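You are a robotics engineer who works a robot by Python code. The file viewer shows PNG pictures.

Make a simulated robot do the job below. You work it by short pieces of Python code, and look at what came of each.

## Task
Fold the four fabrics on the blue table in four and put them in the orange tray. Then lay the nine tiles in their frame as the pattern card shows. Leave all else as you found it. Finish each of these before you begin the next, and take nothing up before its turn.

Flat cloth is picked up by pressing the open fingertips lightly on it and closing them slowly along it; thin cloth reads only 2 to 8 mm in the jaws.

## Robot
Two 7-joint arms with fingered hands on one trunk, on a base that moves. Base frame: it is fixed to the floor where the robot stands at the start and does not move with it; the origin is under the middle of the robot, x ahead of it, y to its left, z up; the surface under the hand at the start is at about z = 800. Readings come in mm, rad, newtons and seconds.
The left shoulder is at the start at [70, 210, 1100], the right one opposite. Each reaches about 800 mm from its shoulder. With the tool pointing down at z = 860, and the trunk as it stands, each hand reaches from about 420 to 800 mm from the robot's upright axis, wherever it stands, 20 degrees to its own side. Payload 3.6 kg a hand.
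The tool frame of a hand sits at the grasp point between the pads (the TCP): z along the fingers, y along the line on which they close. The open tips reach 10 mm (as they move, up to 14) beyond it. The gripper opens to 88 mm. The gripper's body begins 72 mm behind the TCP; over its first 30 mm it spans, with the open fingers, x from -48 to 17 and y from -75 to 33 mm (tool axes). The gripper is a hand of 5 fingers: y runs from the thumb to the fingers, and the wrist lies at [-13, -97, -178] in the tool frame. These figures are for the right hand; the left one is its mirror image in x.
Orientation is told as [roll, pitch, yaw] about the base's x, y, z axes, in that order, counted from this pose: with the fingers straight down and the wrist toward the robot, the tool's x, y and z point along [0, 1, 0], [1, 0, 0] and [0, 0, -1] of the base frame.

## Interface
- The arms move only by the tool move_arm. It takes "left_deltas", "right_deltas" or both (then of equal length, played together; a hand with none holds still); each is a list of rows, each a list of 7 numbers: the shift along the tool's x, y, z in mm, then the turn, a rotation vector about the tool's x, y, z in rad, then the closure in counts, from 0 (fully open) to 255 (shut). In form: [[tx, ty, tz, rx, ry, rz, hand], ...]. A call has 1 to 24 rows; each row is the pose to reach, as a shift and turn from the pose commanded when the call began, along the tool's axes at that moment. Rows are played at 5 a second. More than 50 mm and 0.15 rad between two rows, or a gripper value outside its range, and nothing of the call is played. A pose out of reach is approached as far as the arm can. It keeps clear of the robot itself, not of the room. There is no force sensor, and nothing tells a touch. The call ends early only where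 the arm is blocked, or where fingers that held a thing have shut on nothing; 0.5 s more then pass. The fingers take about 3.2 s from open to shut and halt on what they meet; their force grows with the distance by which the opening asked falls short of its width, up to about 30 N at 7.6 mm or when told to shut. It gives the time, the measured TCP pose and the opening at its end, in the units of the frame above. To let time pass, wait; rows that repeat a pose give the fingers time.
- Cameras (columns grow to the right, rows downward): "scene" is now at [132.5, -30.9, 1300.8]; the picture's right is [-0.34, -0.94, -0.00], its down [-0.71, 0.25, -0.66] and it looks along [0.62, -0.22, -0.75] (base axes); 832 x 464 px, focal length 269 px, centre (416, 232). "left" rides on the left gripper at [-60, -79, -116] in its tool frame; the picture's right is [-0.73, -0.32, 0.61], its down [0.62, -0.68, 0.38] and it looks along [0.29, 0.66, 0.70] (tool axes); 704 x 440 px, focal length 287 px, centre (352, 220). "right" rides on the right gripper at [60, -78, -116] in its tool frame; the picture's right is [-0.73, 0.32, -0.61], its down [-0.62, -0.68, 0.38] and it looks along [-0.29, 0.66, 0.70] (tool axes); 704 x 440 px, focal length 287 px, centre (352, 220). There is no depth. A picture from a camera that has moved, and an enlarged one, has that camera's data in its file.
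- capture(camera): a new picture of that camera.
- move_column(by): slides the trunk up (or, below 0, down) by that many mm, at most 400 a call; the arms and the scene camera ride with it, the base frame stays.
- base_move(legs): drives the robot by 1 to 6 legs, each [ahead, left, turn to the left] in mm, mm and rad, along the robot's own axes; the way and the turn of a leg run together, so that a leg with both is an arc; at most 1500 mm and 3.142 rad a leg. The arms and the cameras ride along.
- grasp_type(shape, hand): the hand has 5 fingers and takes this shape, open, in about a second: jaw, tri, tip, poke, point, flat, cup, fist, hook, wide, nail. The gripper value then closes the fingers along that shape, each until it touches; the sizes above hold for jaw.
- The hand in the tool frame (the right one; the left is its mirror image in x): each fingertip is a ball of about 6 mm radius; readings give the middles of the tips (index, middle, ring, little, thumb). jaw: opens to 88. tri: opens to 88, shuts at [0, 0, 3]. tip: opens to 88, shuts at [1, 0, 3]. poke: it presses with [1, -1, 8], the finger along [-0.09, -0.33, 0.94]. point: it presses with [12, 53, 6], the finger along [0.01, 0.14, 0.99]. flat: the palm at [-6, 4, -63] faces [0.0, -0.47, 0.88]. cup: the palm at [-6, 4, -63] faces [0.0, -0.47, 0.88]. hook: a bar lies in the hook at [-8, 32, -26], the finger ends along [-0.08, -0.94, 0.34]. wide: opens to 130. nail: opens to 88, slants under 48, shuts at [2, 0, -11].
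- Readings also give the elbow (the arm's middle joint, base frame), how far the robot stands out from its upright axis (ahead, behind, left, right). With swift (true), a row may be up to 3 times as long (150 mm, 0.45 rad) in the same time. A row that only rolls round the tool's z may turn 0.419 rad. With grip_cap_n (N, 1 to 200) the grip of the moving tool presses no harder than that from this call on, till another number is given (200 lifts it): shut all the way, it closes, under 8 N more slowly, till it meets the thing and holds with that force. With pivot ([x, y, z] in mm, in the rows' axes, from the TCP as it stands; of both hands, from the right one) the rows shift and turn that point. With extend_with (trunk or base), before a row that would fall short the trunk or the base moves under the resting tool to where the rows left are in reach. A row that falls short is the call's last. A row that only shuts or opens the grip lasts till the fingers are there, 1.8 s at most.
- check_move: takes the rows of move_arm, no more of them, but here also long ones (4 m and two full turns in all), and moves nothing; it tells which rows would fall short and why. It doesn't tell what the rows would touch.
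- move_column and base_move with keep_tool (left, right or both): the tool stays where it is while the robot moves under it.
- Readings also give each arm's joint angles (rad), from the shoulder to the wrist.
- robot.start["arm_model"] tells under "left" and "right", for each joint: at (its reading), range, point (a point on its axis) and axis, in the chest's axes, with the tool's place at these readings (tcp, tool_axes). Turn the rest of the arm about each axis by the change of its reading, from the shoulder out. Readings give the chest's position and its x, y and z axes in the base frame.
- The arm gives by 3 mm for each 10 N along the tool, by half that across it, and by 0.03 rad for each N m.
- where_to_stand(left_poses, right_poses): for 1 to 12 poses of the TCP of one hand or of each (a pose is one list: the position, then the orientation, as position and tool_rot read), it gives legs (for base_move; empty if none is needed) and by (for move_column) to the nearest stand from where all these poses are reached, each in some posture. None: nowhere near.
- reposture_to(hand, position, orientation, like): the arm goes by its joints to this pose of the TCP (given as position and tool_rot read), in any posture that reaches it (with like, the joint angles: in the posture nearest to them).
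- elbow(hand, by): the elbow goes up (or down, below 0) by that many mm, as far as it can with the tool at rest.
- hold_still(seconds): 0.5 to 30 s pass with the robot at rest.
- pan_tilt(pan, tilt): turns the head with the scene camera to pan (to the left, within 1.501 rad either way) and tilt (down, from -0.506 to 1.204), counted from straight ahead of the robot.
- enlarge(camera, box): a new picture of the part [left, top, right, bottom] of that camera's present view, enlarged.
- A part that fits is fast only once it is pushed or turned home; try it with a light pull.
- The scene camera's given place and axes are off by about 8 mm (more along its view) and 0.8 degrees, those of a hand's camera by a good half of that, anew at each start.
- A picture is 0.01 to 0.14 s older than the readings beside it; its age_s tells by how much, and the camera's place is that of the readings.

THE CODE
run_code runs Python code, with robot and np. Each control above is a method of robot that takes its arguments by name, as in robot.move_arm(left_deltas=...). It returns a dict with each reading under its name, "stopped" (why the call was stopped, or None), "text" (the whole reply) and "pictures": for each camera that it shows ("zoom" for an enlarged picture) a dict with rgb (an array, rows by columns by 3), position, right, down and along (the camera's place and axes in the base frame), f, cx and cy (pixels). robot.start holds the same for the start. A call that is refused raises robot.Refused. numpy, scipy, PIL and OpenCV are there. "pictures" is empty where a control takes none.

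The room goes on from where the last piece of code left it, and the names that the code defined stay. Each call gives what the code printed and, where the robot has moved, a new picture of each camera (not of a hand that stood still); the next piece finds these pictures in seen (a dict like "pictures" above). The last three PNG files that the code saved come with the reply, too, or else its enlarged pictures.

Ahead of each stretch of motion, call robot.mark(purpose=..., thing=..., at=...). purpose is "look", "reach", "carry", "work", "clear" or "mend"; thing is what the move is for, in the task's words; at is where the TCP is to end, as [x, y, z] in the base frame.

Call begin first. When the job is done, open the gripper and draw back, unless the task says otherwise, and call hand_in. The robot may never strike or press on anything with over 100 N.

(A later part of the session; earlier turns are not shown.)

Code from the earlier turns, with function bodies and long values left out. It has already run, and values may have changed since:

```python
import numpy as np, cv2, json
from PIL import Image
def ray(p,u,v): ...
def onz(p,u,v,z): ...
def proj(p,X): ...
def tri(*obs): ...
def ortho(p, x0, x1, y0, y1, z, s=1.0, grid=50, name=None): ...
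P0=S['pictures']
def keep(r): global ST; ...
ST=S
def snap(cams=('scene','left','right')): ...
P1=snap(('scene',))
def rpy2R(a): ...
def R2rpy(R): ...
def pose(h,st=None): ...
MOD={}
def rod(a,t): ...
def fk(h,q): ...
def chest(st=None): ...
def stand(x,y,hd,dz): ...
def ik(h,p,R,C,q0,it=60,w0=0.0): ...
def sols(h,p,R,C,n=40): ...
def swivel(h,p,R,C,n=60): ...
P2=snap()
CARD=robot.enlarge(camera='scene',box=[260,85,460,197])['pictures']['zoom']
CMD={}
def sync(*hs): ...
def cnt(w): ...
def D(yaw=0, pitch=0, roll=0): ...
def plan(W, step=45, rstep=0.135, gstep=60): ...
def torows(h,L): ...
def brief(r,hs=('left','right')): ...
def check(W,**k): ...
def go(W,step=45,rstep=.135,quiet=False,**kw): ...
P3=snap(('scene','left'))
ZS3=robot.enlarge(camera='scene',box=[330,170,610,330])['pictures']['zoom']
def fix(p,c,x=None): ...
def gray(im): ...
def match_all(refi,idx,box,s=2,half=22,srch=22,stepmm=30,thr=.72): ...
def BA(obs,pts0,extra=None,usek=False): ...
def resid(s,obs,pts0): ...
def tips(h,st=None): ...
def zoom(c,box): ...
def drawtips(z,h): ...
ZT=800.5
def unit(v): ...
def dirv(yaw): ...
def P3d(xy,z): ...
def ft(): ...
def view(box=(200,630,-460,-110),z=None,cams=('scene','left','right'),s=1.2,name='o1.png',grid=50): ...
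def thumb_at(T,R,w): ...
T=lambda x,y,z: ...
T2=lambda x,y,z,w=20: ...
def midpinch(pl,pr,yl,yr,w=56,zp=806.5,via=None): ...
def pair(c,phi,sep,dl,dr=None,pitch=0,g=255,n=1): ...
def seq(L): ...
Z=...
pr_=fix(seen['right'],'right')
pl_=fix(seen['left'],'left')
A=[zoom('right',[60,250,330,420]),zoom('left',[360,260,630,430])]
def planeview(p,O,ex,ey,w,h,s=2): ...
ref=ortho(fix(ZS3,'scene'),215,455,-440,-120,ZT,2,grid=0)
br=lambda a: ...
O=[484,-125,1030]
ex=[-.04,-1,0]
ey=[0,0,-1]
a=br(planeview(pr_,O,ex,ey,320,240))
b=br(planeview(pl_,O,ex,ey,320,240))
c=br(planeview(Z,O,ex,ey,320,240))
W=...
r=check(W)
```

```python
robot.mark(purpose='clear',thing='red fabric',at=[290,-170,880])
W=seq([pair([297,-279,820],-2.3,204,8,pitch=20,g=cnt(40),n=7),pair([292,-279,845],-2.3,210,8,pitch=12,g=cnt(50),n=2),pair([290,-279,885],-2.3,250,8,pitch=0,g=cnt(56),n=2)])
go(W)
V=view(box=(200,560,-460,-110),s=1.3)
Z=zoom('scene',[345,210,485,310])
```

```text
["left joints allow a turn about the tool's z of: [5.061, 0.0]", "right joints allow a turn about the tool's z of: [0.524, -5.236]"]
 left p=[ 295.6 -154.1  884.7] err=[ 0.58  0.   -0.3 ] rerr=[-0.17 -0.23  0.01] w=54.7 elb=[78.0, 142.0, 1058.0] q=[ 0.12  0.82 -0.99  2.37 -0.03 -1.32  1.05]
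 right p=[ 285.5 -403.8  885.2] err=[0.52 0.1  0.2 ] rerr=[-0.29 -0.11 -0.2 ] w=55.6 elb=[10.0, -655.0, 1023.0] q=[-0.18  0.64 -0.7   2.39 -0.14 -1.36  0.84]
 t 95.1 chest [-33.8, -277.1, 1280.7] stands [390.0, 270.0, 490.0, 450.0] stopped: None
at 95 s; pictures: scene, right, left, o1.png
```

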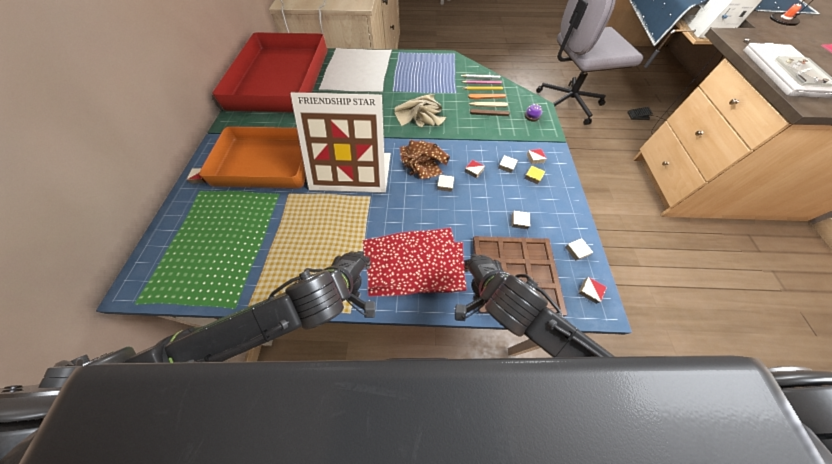

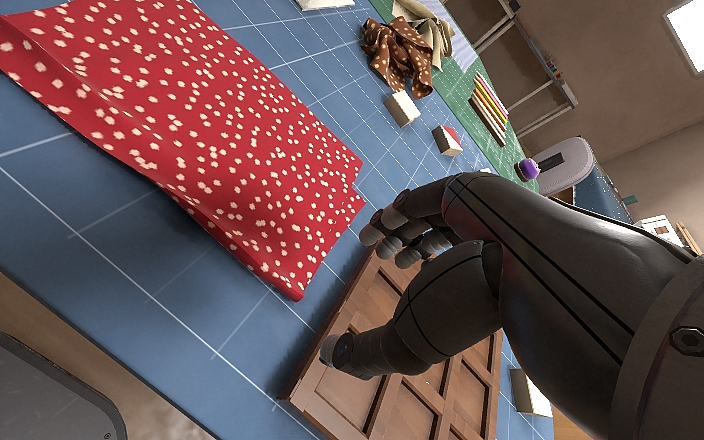

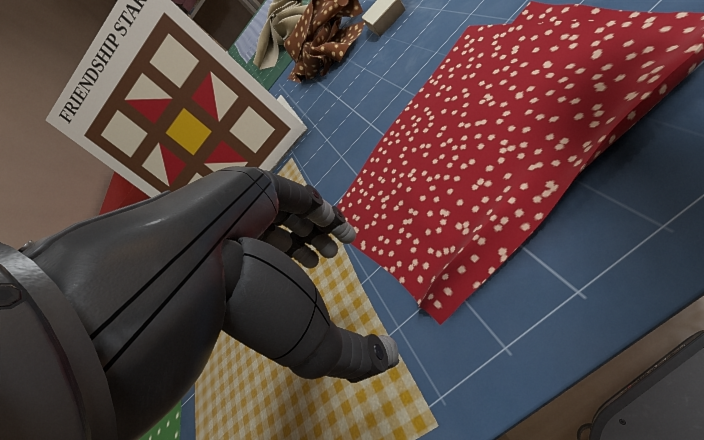

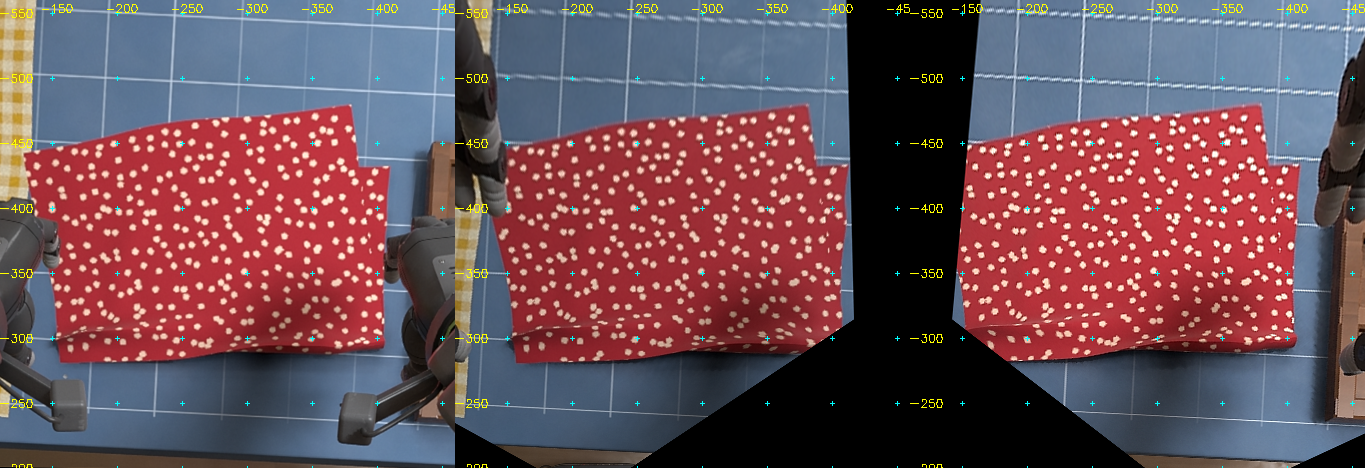

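```python
A=[zoom('scene',[435,222,483,249]),zoom('right',[310,140,390,230]),zoom('right',[200,220,340,310]),zoom('left',[390,230,530,330])]
rs=lambda a:cv2.resize(a['rgb'],(704,440))
Image.fromarray(np.vstack([np.hstack([rs(a) for a in A[:2]]),np.hstack([rs(a) for a in A[2:]])])).save('o1.png')
ref=ortho(fix(ZS3,'scene'),215,335,-420,-300,ZT,5,grid=0)[::-1]
cur=ortho(A[0],350,470,-430,-310,ZT,5,grid=0)
Image.fromarray(np.hstack([ref,cur])).save('o2.png')
```

```text
at 95 s; pictures: o1.png, o2.png
```

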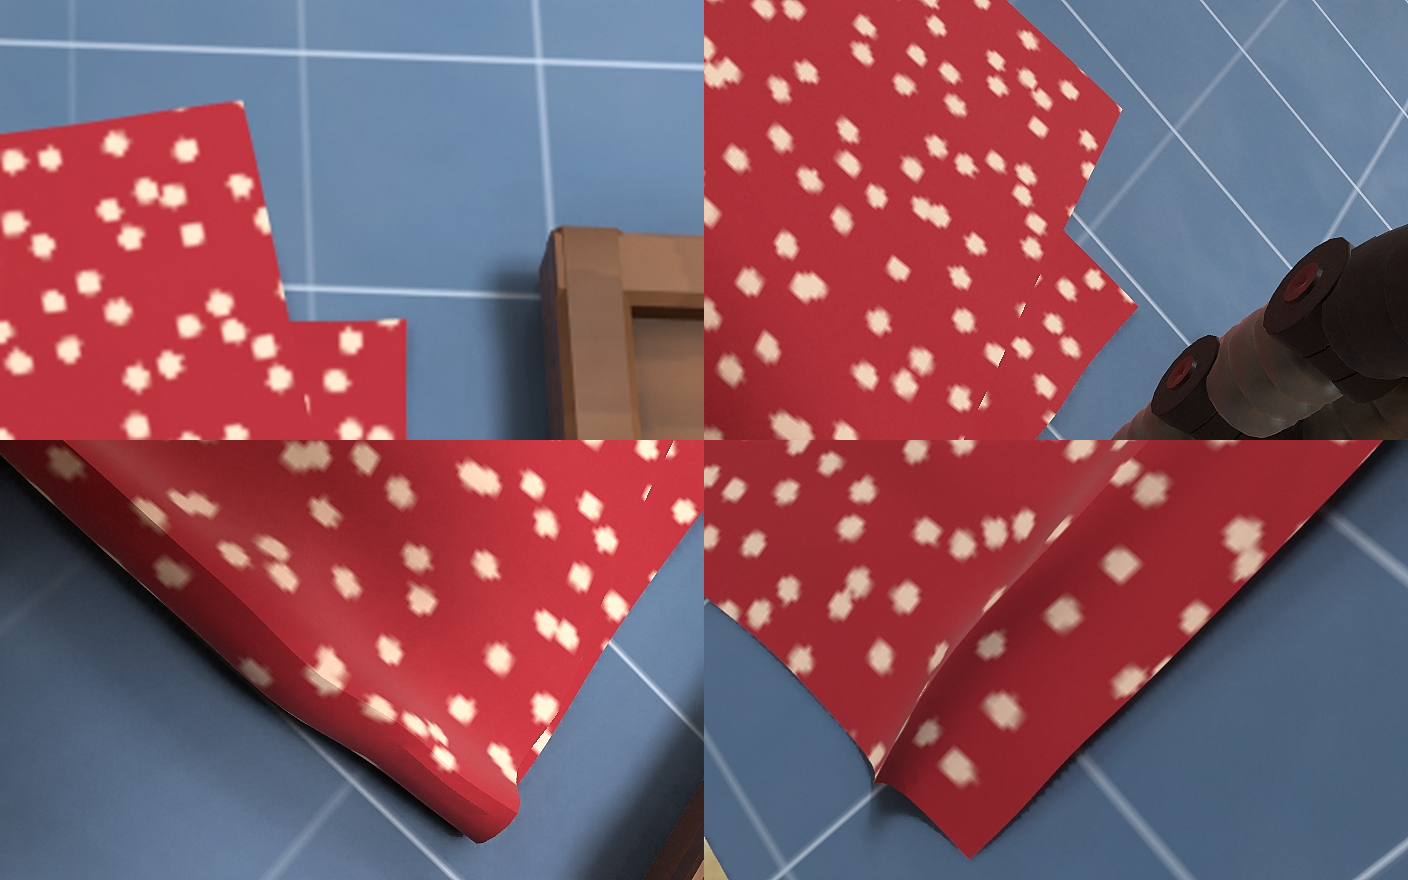

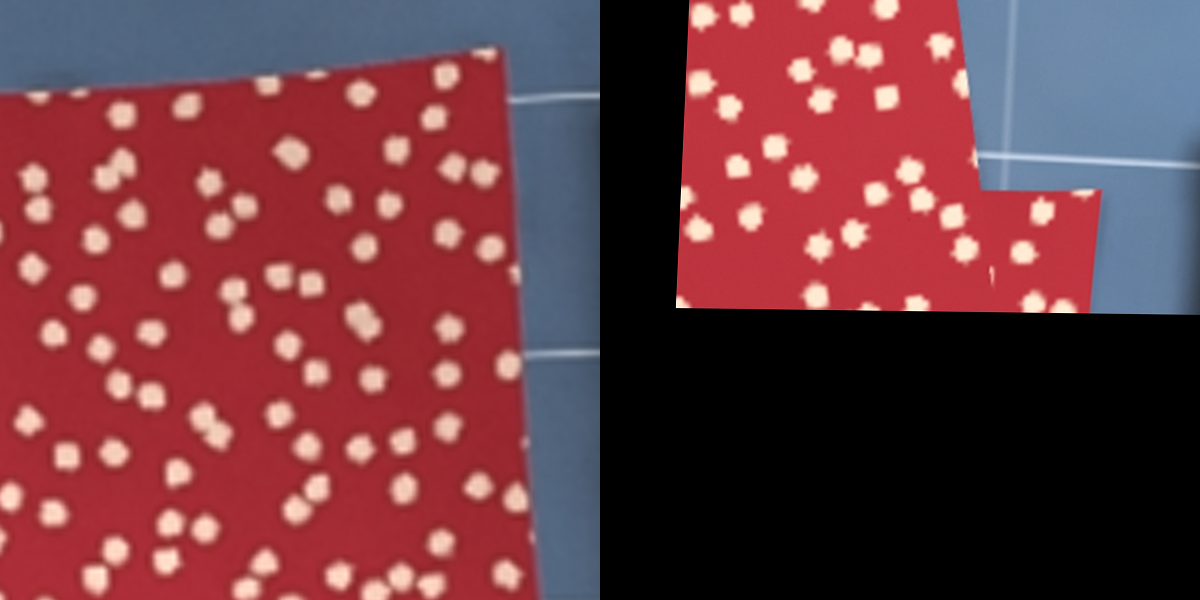

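```python
Rr=D(6,15)
TR=lambda x,y,z,w=40,n=1:(thumb_at([x,y,z],Rr,w),Rr,cnt(w),n)
robot.mark(purpose='mend',thing='red fabric: draw the top half even',at=TR(305,-388,809)[0].tolist())
go({'right':[TR(345,-380,830,n=3),TR(345,-380,814),TR(345,-380,808.3,n=2)]});ft()
go({'right':[TR(323,-384,808.3,n=4)]});ft()
V=view(box=(200,560,-460,-110),s=1.3)
```

```text
["right joints allow a turn about the tool's z of: [1.047, -1.571]"]
 right p=[ 370.  -378.3  818.3] err=[ 0.8  -0.84  0.37] rerr=[-0.01 -0.2   0.1 ] w=39.9 elb=[24.0, -609.0, 998.0] q=[-0.12  0.47 -0.72  1.97 -0.44 -0.92  0.95]
 t 96.8 chest [-33.3, -276.9, 1280.7] stands [450.0, 270.0, 490.0, 400.0] stopped: None
left [[-5.4, 34.6, 3.3], [9.4, 34.6, 2.9], [23.7, 35.3, -0.2], [34.8, 32.6, -9.8], [-0.2, -35.0, 2.7]] z [881.2 881.6 884.6 894.2 881.6]
right [[4.5, 25.7, 3.9], [-10.0, 25.3, 3.2], [-23.5, 26.2, 0.0], [-36.1, 27.5, -10.4], [0.5, -27.7, 2.6]] z [821.2 821.8 825.2 835.6 808.6]
["right joints allow a turn about the tool's z of: [1.047, -1.571]"]
 right p=[ 348.  -381.7  818. ] err=[ 0.8  -0.24  0.07] rerr=[-0.01 -0.2   0.1 ] w=39.6 elb=[8.0, -617.0, 1002.0] q=[-0.17  0.5  -0.73  2.01 -0.48 -0.92  0.99]
 t 97.9 chest [-33.7, -277.0, 1280.5] stands [430.0, 270.0, 490.0, 410.0] stopped: None
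left [[-5.4, 34.6, 3.3], [9.4, 34.6, 2.9], [23.7, 35.3, -0.2], [34.8, 32.6, -9.8], [-0.2, -35.0, 2.7]] z [881.4 881.8 884.8 894.4 881.8]
right [[4.5, 25.7, 3.9], [-10.0, 25.3, 3.2], [-23.5, 26.2, 0.0], [-36.1, 27.5, -10.4], [0.5, -27.7, 2.6]] z [820.9 821.5 824.9 835.3 808.3]
at 98 s; pictures: scene, right, o1.png
```

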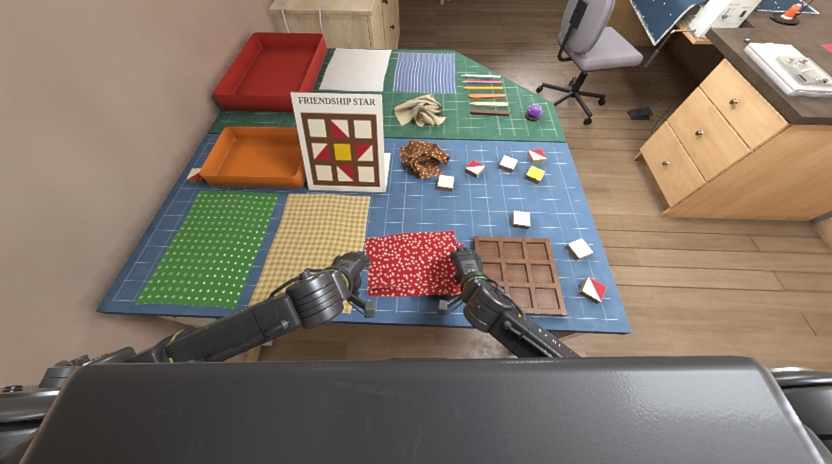

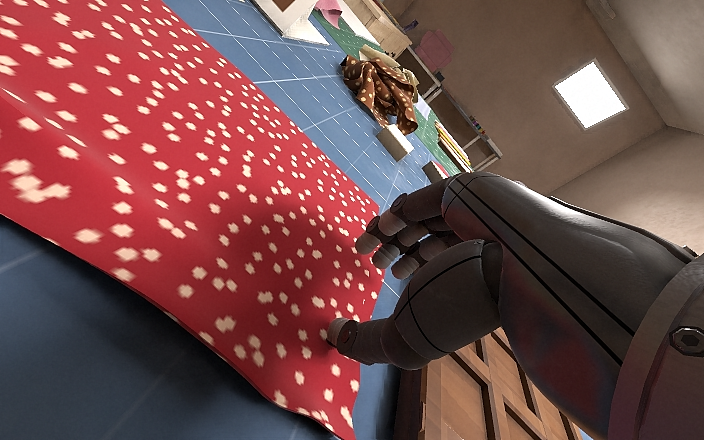

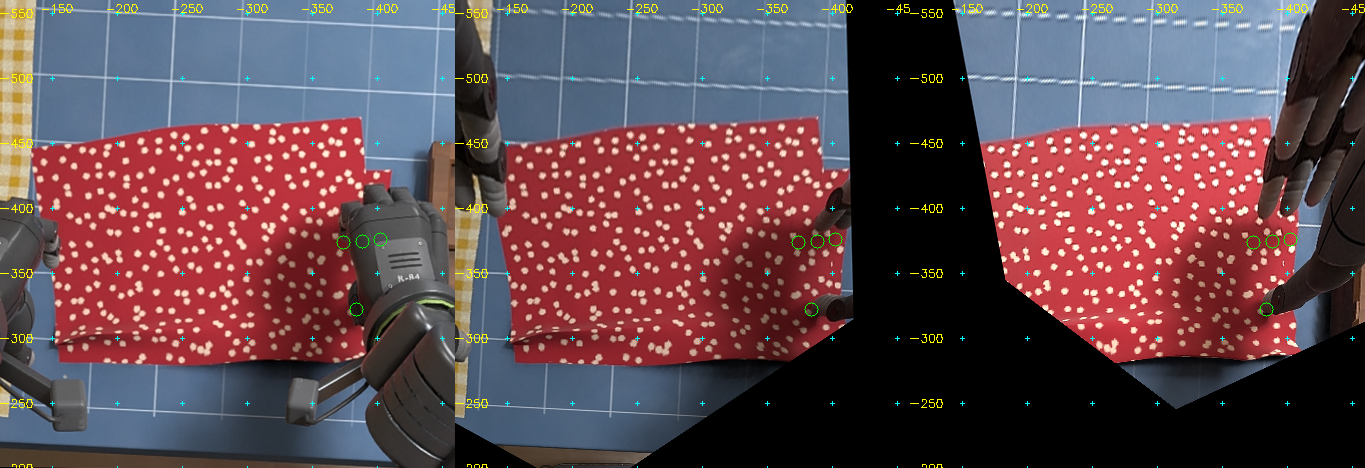

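```python
go({'right':[TR(288,-388,808.0,n=7)]});ft()
V=view(box=(200,560,-460,-110),s=1.3)
```

```text
["right joints allow a turn about the tool's z of: [1.222, -1.92]"]
 right p=[ 312.7 -386.   817.8] err=[ 0.5  -0.54  0.17] rerr=[-0.01 -0.2   0.1 ] w=39.6 elb=[-21.0, -625.0, 1011.0] q=[-0.29  0.53 -0.73  2.08 -0.57 -0.91  1.03]
 t 99.8 chest [-33.8, -277.0, 1280.5] stands [400.0, 270.0, 490.0, 420.0] stopped: None
left [[-5.4, 34.6, 3.3], [9.4, 34.6, 2.9], [23.7, 35.3, -0.2], [34.8, 32.6, -9.8], [-0.2, -35.0, 2.7]] z [881.4 881.8 884.8 894.4 881.8]
right [[4.5, 25.7, 3.9], [-10.0, 25.3, 3.2], [-23.5, 26.2, 0.0], [-36.1, 27.5, -10.4], [0.1, -26.3, 1.5]] z [820.7 821.3 824.7 835.1 809.5]
at 100 s; pictures: scene, right, o1.png
```

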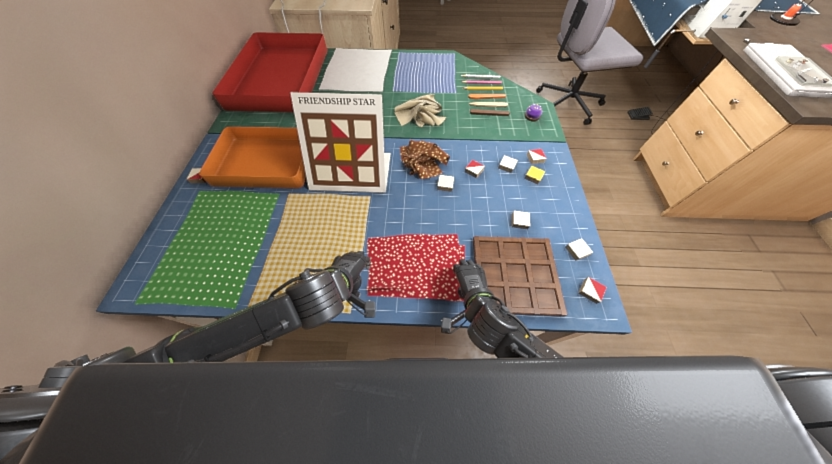

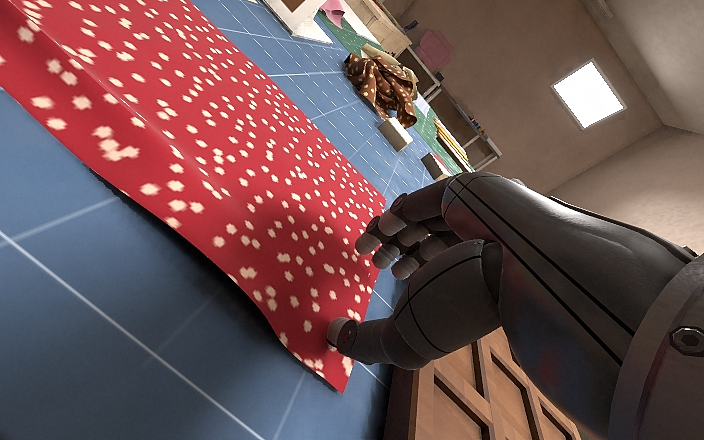

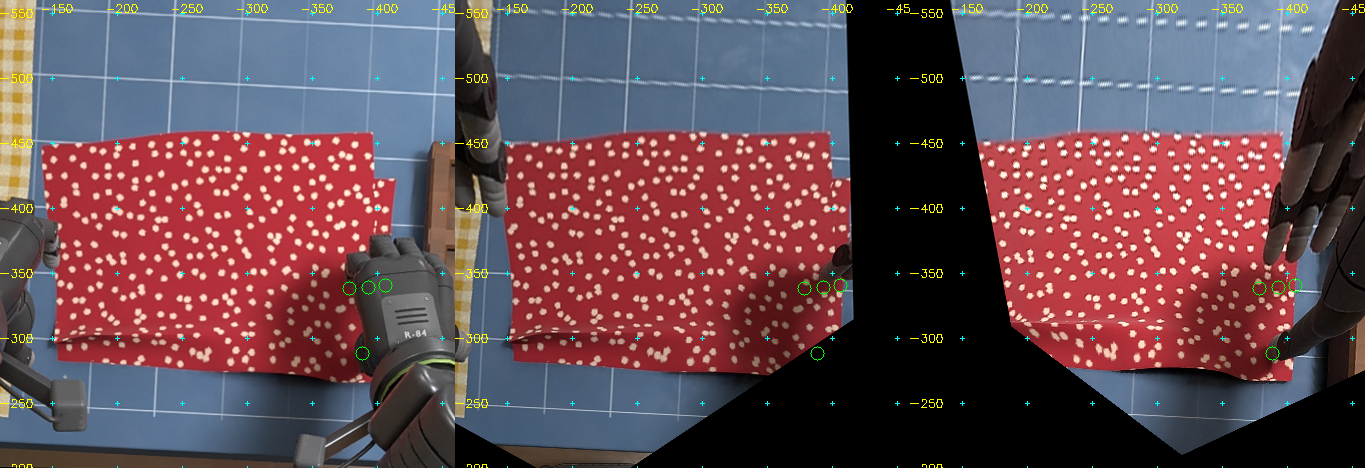

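```python
s0=fix(P0['scene'],'scene');s1=fix(P1['scene'],'scene');s3=fix(P3['scene'],'scene');l0=fix(P0['left'],'left');l2=fix(P2['left'],'left');l3=fix(P3['left'],'left');cd=fix(CARD,'scene')
print('card TL',tri((cd,125,32),(l0,229.5,136),(l3,10,205)))
print('card TR',tri((cd,504,41),(l3,103,58)))
print('card BL',onz(cd,202,435,800),'BR',onz(cd,522,444,800),'base back',onz(cd,541,283,801))
print('socket',tri((l0,165,72),(l2,172,139)))
ZT_=zoom('scene',[175,110,325,200])
Image.fromarray(np.hstack([cv2.resize(P0['scene']['rgb'][150:290,120:330],None,fx=4,fy=4,interpolation=cv2.INTER_CUBIC),cv2.resize(P1['scene']['rgb'][120:260,430:620],None,fx=4,fy=4,interpolation=cv2.INTER_CUBIC)])).save('o1.png')
Image.fromarray(ZT_['rgb']).save('o2.png')
```

```text
card TL (array([ 757.15,   46.58, 1037.76]), [0.5, 0.9, 1.2])
card TR (array([ 742.73, -193.92, 1038.49]), [0.3, 0.3])
card BL [624.09  56.79 800.  ] BR [ 611.85 -187.03  800.  ] base back [ 779.16 -195.51  801.  ]
socket (array([1838.14,  428.7 , 1043.66]), [4.3, 4.3])
at 100 s; pictures: o1.png, o2.png
```

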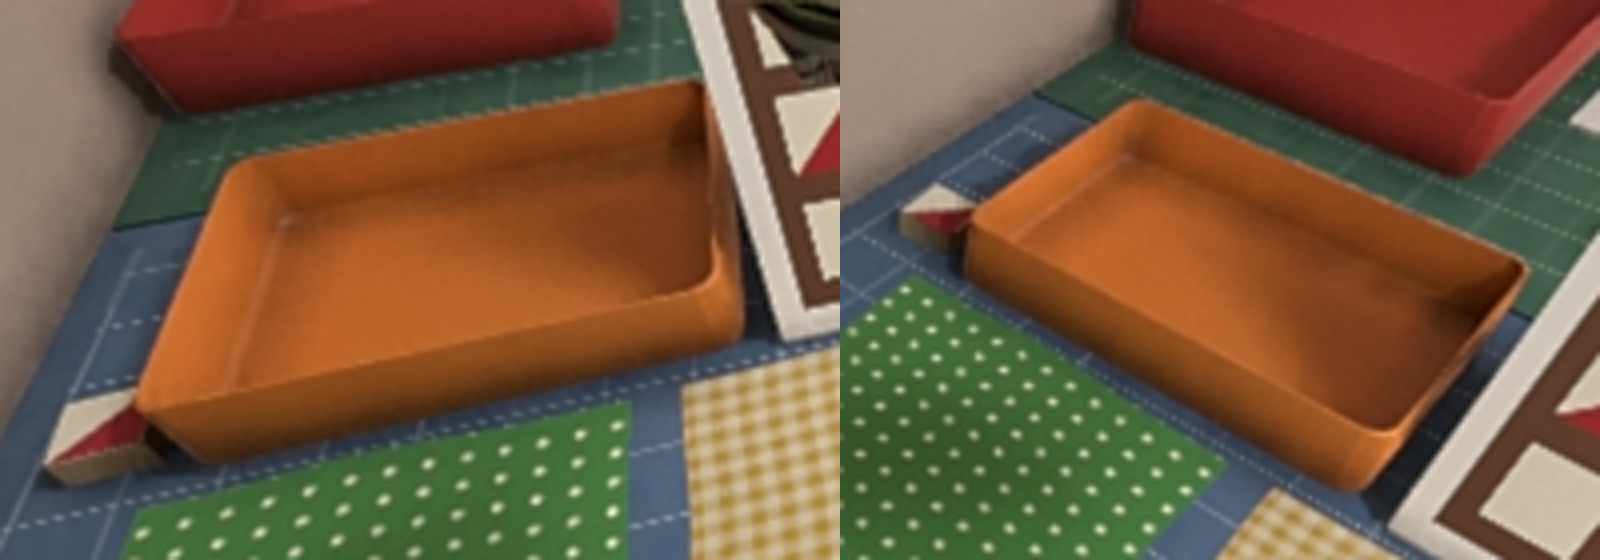

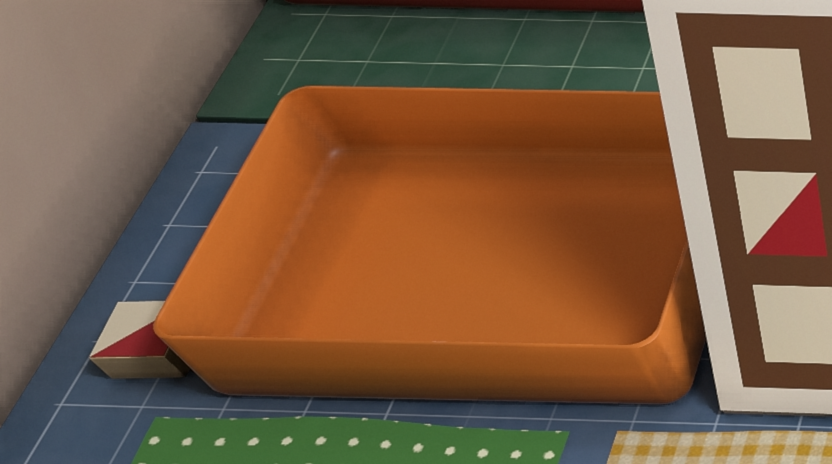

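```python
print('NL',tri((ZT_,149,336),(s0,153.2,252),(s1,461.5,173.7)))
print('FL',tri((ZT_,292,86),(s0,178,190.5),(s1,505,144)))
print('NR',tri((ZT_,657,346),(s0,299,221.2),(s1,566.2,230.5)))
print('FR',tri((s0,297,169.5),(s1,603,186.5)))
print('bottom',onz(ZT_,225,395,800),onz(ZT_,680,404,800),onz(ZT_,335,152,803))
print('tile',[onz(ZT_,*uv,816) for uv in((118,302),(91,357),(160,357))],onz(ZT_,111,377,800),onz(ZT_,180,377,800))
print('table left edge',onz(ZT_,197,123,800),onz(ZT_,0,428,800))
```

```text
NL (array([640.46, 371.6 , 856.39]), [1.4, 1.4, 1.1])
FL (array([857.96, 364.41, 853.82]), [0.8, 1.6, 1.1])
NR (array([633.64,  78.26, 849.57]), [0.6, 1.1, 0.5])
FR (array([842.22,  67.93, 854.39]), [0.4, 0.4])
bottom [641.21 364.15 800.  ] [630.35  82.07 800.  ] [853.02 363.29 803.  ]
tile [array([703.76, 443.38, 816.  ]), array([658.81, 441.84, 816.  ]), array([658.23, 399.52, 816.  ])] [656.52 440.32 800.  ] [655.94 397.37 800.  ]
table left edge [887.35 473.06 800.  ] [617.33 491.67 800.  ]
at 100 s; pictures: none, as the robot has not moved
```

```python
def HD(yaw,pitch=0,roll=0): return D(yaw,pitch,roll)
def pair2(c,phi,sep,d,pitch=0,roll=0,hp=0,g=255,n=1):
    # two hands side by side facing phi; d: splay, roll: wrists leaning outward, hp: pitch of each hand about its own x
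    c=np.array(c,float);s=dirv(phi+90)*sep/2;Rp=rod(dirv(phi+90),-np.radians(pitch))
    return {'left':(c+s,Rp@D(phi-d,hp,-roll),g,n),'right':(c-s,Rp@D(phi+d,hp,roll),g,n)}
t=pair2([0,0,0],0,100,0,roll=10);print('wrist left',t['left'][1]@[13,-97,-178],'right',t['right'][1]@[-13,-97,-178])
def wall(x): return 500-0.03*x
def simulate(L,C,q0=None,verbose=True):
    out={}
    for h in L:
        q=np.array((q0 or {}).get(h,ST[h+'_joint angles']));me=0;mg=9;wy=999;el=[]
        for p,R,g in L[h]:
            q,e,pts=ik(h,p,R,C,q,it=25);me=max(me,e);m=MOD[h]['rng'];mg=min(mg,np.minimum(q-m[:,0],m[:,1]-q).min())
            wy=min(wy,min(wall(a[0])-a[1] for a in pts[[3,5]])-65);el.append(pts[3])
        out[h]=dict(q=q,err=me,margin=mg,wall=wy,elb=np.array(el))
        if verbose: print(h,'err %.1f margin %.2f wall %.0f'%(me,mg,wy),'q',q,'elbow end',el[-1].round())
    return out
def best(h,p,R,C,n=12):
    s=sols(h,p,R,C,n);return (round(s[0][2],2),s[0][1][3].round(),s[0][0]) if s else None
for by in(-280,-130,0):
    C=stand(-35,by,0,180);t=pair2([354,-277,808],-92,110,15,roll=6)
    print(by,[best(h,t[h][0],t[h][1],C) for h in t])
for st in((20,40,10,60),(20,80,8,60),(20,80,8,120),(0,80,10,0),(20,0,12,40)):
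    C=stand(st[0],st[1],np.radians(st[2]),st[3]);print(st)
    for t in(pair2([805,215,935],-2,110,15,pitch=35,roll=6),pair2([695,215,820],-2,110,15,pitch=0,roll=6)):
        print('    ',[(b[:2] if b else None) for b in(best(h,t[h][0],t[h][1],C) for h in t)])
```

```text
wrist left [-97.    43.71 173.04] right [-97.   -43.71 173.04]
-280 [(np.float64(0.62), array([ 313.,  -10., 1150.]), array([ 1.16,  0.28, -1.94,  1.14,  2.19, -0.78, -1.38])), (np.float64(0.03), array([ 313., -368., 1204.]), array([ 1.38, -0.34, -2.48,  1.54,  1.42, -1.38, -2.88]))]
-130 [(np.float64(0.2), array([ 281.,   -9., 1111.]), array([ 0.96, -0.2 , -1.56,  0.58,  1.82, -0.98, -1.31])), None]
0 [None, (np.float64(0.08), array([ -36., -116.,  997.]), array([-0.36, -0.32,  0.15,  2.04, -0.78, -1.24,  1.18]))]
(20, 40, 10, 60)
     [(np.float64(0.27), array([ 353.,  288., 1079.])), (np.float64(0.44), array([ 424.,  -84., 1100.]))]
     [(np.float64(0.63), array([ 334.,  366., 1076.])), (np.float64(0.5), array([ 412., -106., 1047.]))]
(20, 80, 8, 60)
     [(np.float64(0.55), array([ 351.,  369., 1069.])), (np.float64(0.47), array([ 427.,  -71., 1135.]))]
     [(np.float64(0.5), array([ 327.,  382., 1020.])), (np.float64(0.35), array([376., -73., 990.]))]
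(20, 80, 8, 120)
     [None, (np.float64(0.3), array([ 415.,  -40., 1157.]))]
     [(np.float64(0.47), array([ 341.,  360., 1099.])), (np.float64(0.44), array([ 380.,  -68., 1057.]))]
(0, 80, 10, 0)
     [None, (np.float64(0.55), array([ 408.,  -79., 1031.]))]
     [(np.float64(0.56), array([ 327.,  377., 1028.])), (np.float64(0.31), array([392., -92., 979.]))]
(20, 0, 12, 40)
     [None, (np.float64(0.31), array([ 408.,  -78., 1045.]))]
     [(np.float64(0.5), array([ 324.,  315., 1035.])), (np.float64(0.43), array([ 414., -110., 1032.]))]
at 100 s; pictures: none, as the robot has not moved
```

```python
t=pair2([354,-277,808],-92,110,15,roll=6)
QN={'left':[0.5,0.4,-0.8,1.5,0.3,-1.,0.5],'right':[0.5,0.4,-0.8,1.5,0.3,-1.,0.5]}
for hd in(-25,-35,-45):
  for bx,by in((-35,-200),(-35,-120),(-35,-40),(10,-120)):
    C=stand(bx,by,np.radians(hd),180)
    o=[best(h,t[h][0],t[h][1],C,10) for h in t]
    print(hd,bx,by,[(float(b[0]),b[1].tolist(),b[2].round(1).tolist()) if b else None for b in o])
```

```text
-25 -35 -200 [(0.58, [353.0, 50.0, 1096.0], [0.7, 0.7, -1.3, 1.5, 1.6, -0.8, -0.9]), None]
-25 -35 -120 [(0.64, [373.0, 56.0, 1101.0], [0.9, 0.5, -1.5, 1.3, 1.6, -0.8, -0.9]), (0.06, [243.0, -373.0, 1210.0], [1.4, -0.3, -2.5, 1.6, -2.0, 1.4, 0.0])]
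-25 -35 -40 [(0.61, [384.0, 38.0, 1140.0], [1.1, 0.2, -1.9, 1.0, 2.1, -0.6, -1.0]), (0.07, [-44.0, -160.0, 990.0], [-0.2, -0.3, -0.4, 1.7, -0.9, -1.3, 1.3])]
-25 10 -120 [(0.77, [424.0, 65.0, 1111.0], [0.9, 0.5, -1.6, 1.5, 1.5, -0.6, -0.7]), (0.03, [-44.0, -189.0, 1015.0], [-0.4, -0.4, -0.5, 1.8, -1.1, -1.3, 1.4])]
-35 -35 -200 [(0.77, [418.0, 27.0, 1167.0], [1.0, 1.0, -1.8, 1.6, 1.9, -0.5, -1.0]), None]
-35 -35 -120 [(0.74, [428.0, 38.0, 1156.0], [1.1, 0.7, -1.8, 1.5, 1.9, -0.5, -0.8]), None]
-35 -35 -40 [(0.52, [429.0, 27.0, 1170.0], [1.2, 0.4, -2.0, 1.2, -0.9, 0.4, 2.2]), (0.05, [-45.0, -168.0, 988.0], [-0.1, -0.3, -0.5, 1.6, -0.9, -1.4, 1.3])]
-35 10 -120 [(0.46, [484.0, 20.0, 1181.0], [1.2, 0.7, -2.1, 1.6, 1.7, -0.3, -0.6]), (0.04, [-45.0, -200.0, 1003.0], [-0.3, -0.3, -0.7, 1.7, -1.1, -1.4, 1.4])]
-45 -35 -200 [(0.77, [394.0, 46.0, 1133.0], [0.2, 1.1, -0.9, 1.7, 1.6, -0.6, -0.9]), None]
-45 -35 -120 [(0.9, [434.0, 48.0, 1143.0], [0.8, 1.0, -1.5, 1.6, 1.6, -0.5, -0.7]), None]
-45 -35 -40 [(0.91, [442.0, 51.0, 1140.0], [1.0, 0.8, -1.6, 1.4, 1.7, -0.5, -0.7]), (0.05, [-43.0, -154.0, 997.0], [-0.1, -0.4, -0.6, 1.5, -0.9, -1.3, 1.3])]
-45 10 -120 [(0.76, [469.0, 58.0, 1130.0], [0.7, 1.0, -1.4, 1.8, 1.4, -0.5, -0.5]), (0.06, [-45.0, -186.0, 1006.0], [-0.3, -0.3, -0.8, 1.6, -1.1, -1.3, 1.4])]
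at 100 s; pictures: none, as the robot has not moved
```

```python
def bestq(h,p,R,C,seeds):
    b=None
    for q0 in seeds:
        q,e,pts=ik(h,p,R,C,q0,it=40)
        if e<1:
            m=MOD[h]['rng'];mg=np.minimum(q-m[:,0],m[:,1]-q).min()
            if b is None or mg>b[0]:b=(round(float(mg),2),pts[3].round().tolist(),q.round(1).tolist())
    return b
sr=[[-.2,-.1,-.5,1.7,-.9,-1.2,1.2],[-.3,.1,-.6,1.8,-.8,-1.1,1.2],[0,.2,-1,1.8,-.8,-1.3,1.3],[-.3,-.2,0,1.9,-.7,-1.2,.8]]
sl=[[0.9,0.5,-1.5,1.3,1.6,-0.8,-0.9],[.5,.3,-1,1.2,1.4,-1,-1]]
for yawr in(-72,-62,-52):
  for bx,by,hd,dz in((-35,-120,-10,180),(-35,-40,-15,180),(-10,0,-20,180),(-10,-60,-10,180),(0,40,-20,180),(-10,-40,-20,240)):
    C=stand(bx,by,np.radians(hd),dz)
    print(yawr,bx,by,hd,dz,bestq('right',[300,-275,808],D(yawr,0,6),C,sr),bestq('left',[408,-279,808],D(-97,0,-6),C,sl))
```

```text
-72 -35 -120 -10 180 (0.03, [-51.0, -208.0, 1007.0], [-0.4, -0.4, -0.3, 1.8, -1.0, -1.3, 1.4]) (0.55, [320.0, 51.0, 1094.0], [0.9, 0.2, -1.5, 1.1, 1.6, -0.8, -0.8])
-72 -35 -40 -15 180 (0.04, [-52.0, -192.0, 982.0], [-0.3, -0.2, -0.3, 1.9, -0.8, -1.4, 1.3]) (0.39, [322.0, 50.0, 1099.0], [0.9, -0.0, -1.5, 0.8, 1.6, -0.8, -0.8])
-72 -10 0 -20 180 (0.08, [-51.0, -165.0, 980.0], [-0.3, -0.1, -0.3, 1.9, -0.7, -1.3, 1.2]) (0.42, [357.0, 66.0, 1098.0], [0.9, 0.0, -1.5, 0.9, 1.5, -0.7, -0.6])
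-72 -10 -60 -10 180 (0.03, [-47.0, -148.0, 1011.0], [-0.4, -0.4, -0.2, 2.0, -0.9, -1.2, 1.2]) (0.38, [334.0, 58.0, 1094.0], [0.9, -0.0, -1.5, 0.9, 1.5, -0.8, -0.8])
-72 0 40 -20 180 (0.11, [-28.0, -77.0, 992.0], [-0.3, -0.3, -0.0, 2.0, -0.7, -1.1, 0.9]) (0.23, [341.0, 56.0, 1104.0], [0.9, -0.2, -1.5, 0.6, 1.6, -0.7, -0.8])
-72 -10 -40 -20 240 (0.21, [-46.0, -194.0, 1042.0], [-0.3, -0.1, -0.4, 1.7, -0.8, -1.2, 1.4]) (0.44, [339.0, 40.0, 1131.0], [0.8, 0.0, -1.5, 0.8, 1.6, -0.6, -0.9])
-62 -35 -120 -10 180 (0.06, [-60.0, -258.0, 990.0], [-0.3, -0.2, -0.4, 1.9, -0.9, -1.4, 1.3]) (0.55, [320.0, 51.0, 1094.0], [0.9, 0.2, -1.5, 1.1, 1.6, -0.8, -0.8])
-62 -35 -40 -15 180 (0.11, [-65.0, -212.0, 980.0], [-0.3, -0.1, -0.3, 1.9, -0.7, -1.3, 1.2]) (0.39, [322.0, 50.0, 1099.0], [0.9, -0.0, -1.5, 0.8, 1.6, -0.8, -0.8])
-62 -10 0 -20 180 (0.15, [-65.0, -186.0, 979.0], [-0.3, -0.0, -0.3, 2.0, -0.6, -1.3, 1.1]) (0.42, [357.0, 66.0, 1098.0], [0.9, 0.0, -1.5, 0.9, 1.5, -0.7, -0.6])
-62 -10 -60 -10 180 (0.1, [-64.0, -234.0, 990.0], [-0.4, -0.1, -0.3, 2.0, -0.7, -1.3, 1.3]) (0.38, [334.0, 58.0, 1094.0], [0.9, -0.0, -1.5, 0.9, 1.5, -0.8, -0.8])
-62 0 40 -20 180 (0.19, [-45.0, -97.0, 988.0], [-0.3, -0.2, -0.0, 2.0, -0.6, -1.1, 0.8]) (0.23, [341.0, 56.0, 1104.0], [0.9, -0.2, -1.5, 0.6, 1.6, -0.7, -0.8])
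-62 -10 -40 -20 240 (0.28, [-60.0, -214.0, 1040.0], [-0.3, -0.1, -0.4, 1.7, -0.7, -1.1, 1.3]) (0.44, [339.0, 40.0, 1131.0], [0.8, 0.0, -1.5, 0.8, 1.6, -0.6, -0.9])
-52 -35 -120 -10 180 (0.13, [-70.0, -280.0, 987.0], [-0.4, -0.1, -0.4, 1.9, -0.8, -1.3, 1.2]) (0.55, [320.0, 51.0, 1094.0], [0.9, 0.2, -1.5, 1.1, 1.6, -0.8, -0.8])
-52 -35 -40 -15 180 (0.17, [-76.0, -234.0, 979.0], [-0.3, -0.0, -0.3, 2.0, -0.6, -1.2, 1.0]) (0.39, [322.0, 50.0, 1099.0], [0.9, -0.0, -1.5, 0.8, 1.6, -0.8, -0.8])
-52 -10 0 -20 180 (0.21, [-77.0, -210.0, 980.0], [-0.3, 0.1, -0.3, 2.0, -0.5, -1.2, 1.0]) (0.42, [357.0, 66.0, 1098.0], [0.9, 0.0, -1.5, 0.9, 1.5, -0.7, -0.6])
-52 -10 -60 -10 180 (0.17, [-74.0, -259.0, 990.0], [-0.4, 0.0, -0.3, 2.1, -0.6, -1.2, 1.1]) (0.38, [334.0, 58.0, 1094.0], [0.9, -0.0, -1.5, 0.9, 1.5, -0.8, -0.8])
-52 0 40 -20 180 (0.28, [-60.0, -119.0, 985.0], [-0.3, -0.1, -0.0, 2.0, -0.4, -1.1, 0.6]) (0.23, [341.0, 56.0, 1104.0], [0.9, -0.2, -1.5, 0.6, 1.6, -0.7, -0.8])
-52 -10 -40 -20 240 (0.35, [-71.0, -236.0, 1039.0], [-0.3, 0.0, -0.4, 1.8, -0.6, -1.1, 1.2]) (0.44, [339.0, 40.0, 1131.0], [0.8, 0.0, -1.5, 0.8, 1.6, -0.6, -0.9])
at 100 s; pictures: none, as the robot has not moved
```

```python
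def base_to(x,y,hd,**kw):
    bx,by,h=ST['robot x, y, heading'];dh=np.radians(hd)-h;d=np.array([x-bx,y-by])
    hm=h+dh/2;k=1 if abs(dh)<1e-6 else (dh/2)/np.sin(dh/2)
    leg=[float(k*(d[0]*np.cos(hm)+d[1]*np.sin(hm))),float(k*(-d[0]*np.sin(hm)+d[1]*np.cos(hm))),float(dh)]
    r=keep(robot.base_move(legs=[leg],**kw));sync();print('base',r['robot x, y, heading'],'stands',r['stands out'],r['stopped']);return r
def column_to(dz,**kw):
    r=keep(robot.move_column(by=float(1100+dz-ST['chest position'][2]),**kw));sync();print('chest',r['chest position'],r['stopped']);return r
robot.mark(purpose='reach',thing='red fabric, middle line for the second fold',at=[300,-275,808])
go({'right':[(CMD['right'][0]+[0,0,25],None,cnt(40),2)]},quiet=True)
column_to(250);base_to(-10,-60,-18)
r=keep(robot.pan_tilt(pan=-0.1,tilt=1.05))
print(pose('left')[0],pose('right')[0])
V=view(box=(200,560,-460,-110),s=1.3)
```

```text
["right joints allow a turn about the tool's z of: [1.047, -4.712]"]
chest [-33.9, -277.1, 1350.3] None
base [-7.6, -50.7, -0.316] stands [400.0, 270.0, 500.0, 430.0] None
[344.  -36.1 954. ] [ 289.5 -261.4  911.4]
at 105 s; pictures: scene, right, left, o1.png
```

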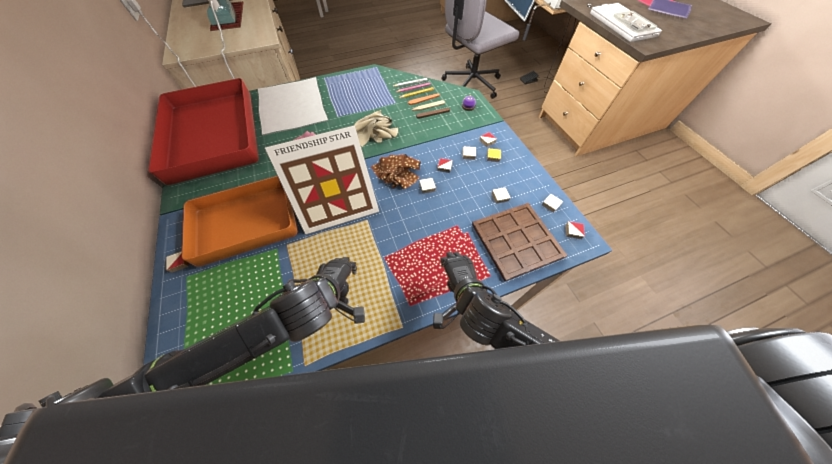

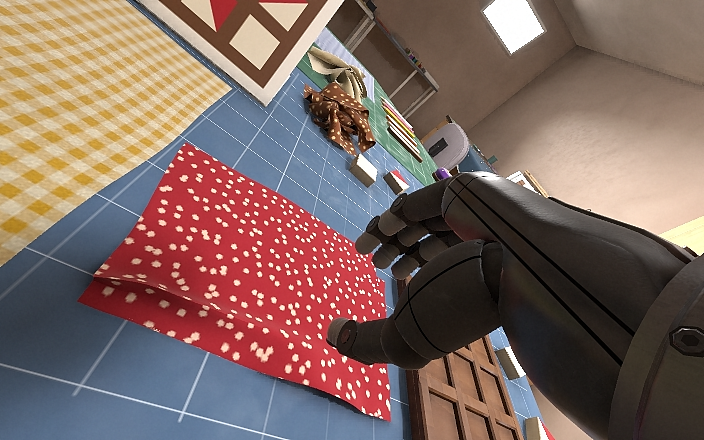

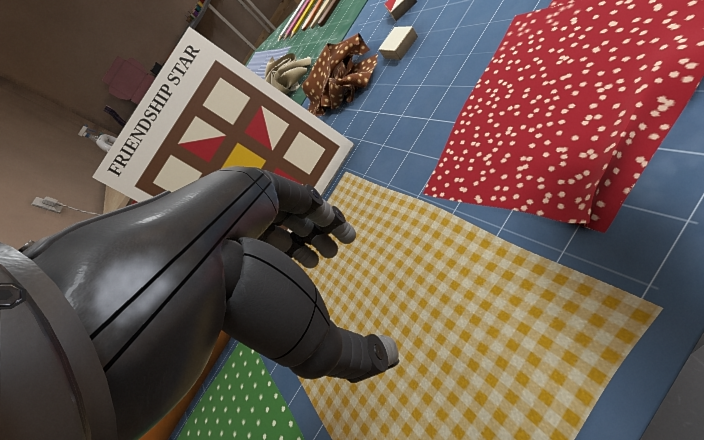

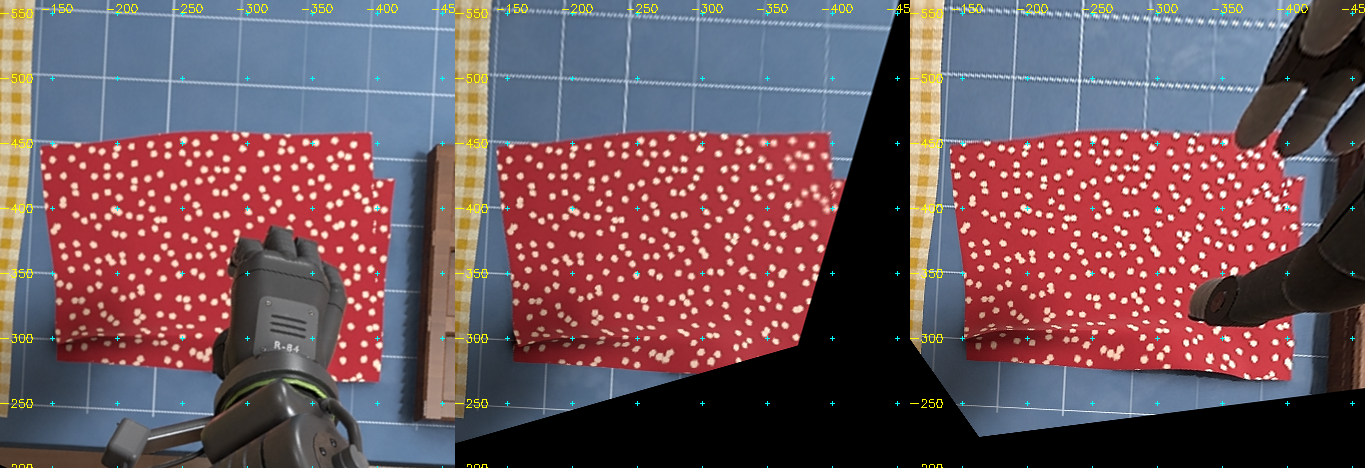

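```python
RL=D(-101,-1,-4);RR=D(-72,-1,4)
W={'left':[([410,-190,900],D(-80),cnt(50)),([416,-277,835],RL,cnt(50))],'right':[([296,-272,875],D(-55,3,2),cnt(50)),([300,-278,835],RR,cnt(50))]}
r=check(W);simulate(plan(W),chest())
W2={h:W[h]+[(W[h][-1][0][:2]+[806],None,None)] for h in W};r2=check(W2)
if 'short' not in r['text']+r2['text']:
    go(W);ft();V=view(box=(200,560,-460,-110),s=1.3)
```

```text
10 rows; every row is in reach
left fingertips at the last pose, as now bent (base frame): [[404.0, -311.0, 832.0], [418.0, -313.0, 831.0], [431.0, -317.0, 833.0], [444.0, -318.0, 842.0], [422.0, -244.0, 834.0]]
right fingertips at the last pose, as now bent (base frame): [[313.0, -302.0, 830.0], [299.0, -307.0, 830.0], [286.0, -311.0, 832.0], [274.0, -317.0, 841.0], [292.0, -253.0, 833.0]]
left err 0.0 margin 0.17 wall 128 q [ 0.82  0.03 -1.41  0.81  1.51 -0.74 -0.93] elbow end [ 335.   41. 1144.]
right err 0.0 margin 0.03 wall 623 q [-0.24 -0.05 -0.44  1.75 -0.75 -1.38  1.46] elbow end [ -41. -233. 1047.]
11 rows; every row is in reach
left fingertips at the last pose, as now bent (base frame): [[404.0, -311.0, 803.0], [418.0, -313.0, 802.0], [431.0, -317.0, 804.0], [444.0, -318.0, 813.0], [422.0, -244.0, 805.0]]
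right fingertips at the last pose, as now bent (base frame): [[313.0, -302.0, 801.0], [299.0, -307.0, 801.0], [286.0, -311.0, 803.0], [274.0, -317.0, 812.0], [292.0, -253.0, 804.0]]
["left joints allow a turn about the tool's z of: [0.349, -1.571]", "right joints allow a turn about the tool's z of: [0.0, -2.269]"]
 left p=[ 416.  -278.6  834.7] err=[ 0.  -1.6 -0.3] rerr=[-0.1  -0.13 -0.21] w=50.1 elb=[332.0, 43.0, 1141.0] q=[ 0.81  0.04 -1.37  0.84  1.46 -0.76 -0.92]
 right p=[ 299.8 -279.6  834.1] err=[-0.2 -1.6 -0.9] rerr=[-0.03  0.13  0.08] w=49.0 elb=[-43.0, -239.0, 1046.0] q=[-0.24 -0.03 -0.45  1.76 -0.75 -1.4   1.48]
 t 108.3 chest [-5.9, -54.0, 1349.9] stands [540.0, 270.0, 270.0, 270.0] stopped: None
left [[-4.4, 30.6, 2.4], [9.8, 31.0, 3.2], [23.7, 31.6, 0.2], [35.9, 33.4, -10.6], [0.0, -33.1, 1.8]] z [832.1 830.3 832.3 842.2 833.4]
right [[5.3, 31.1, 4.5], [-9.7, 30.0, 2.5], [-22.5, 31.4, -0.6], [-36.5, 34.6, -8.8], [-0.2, -31.4, 2.5]] z [829.5 830.4 832.5 839.7 832.1]
at 108 s; pictures: scene, right, left, o1.png
```

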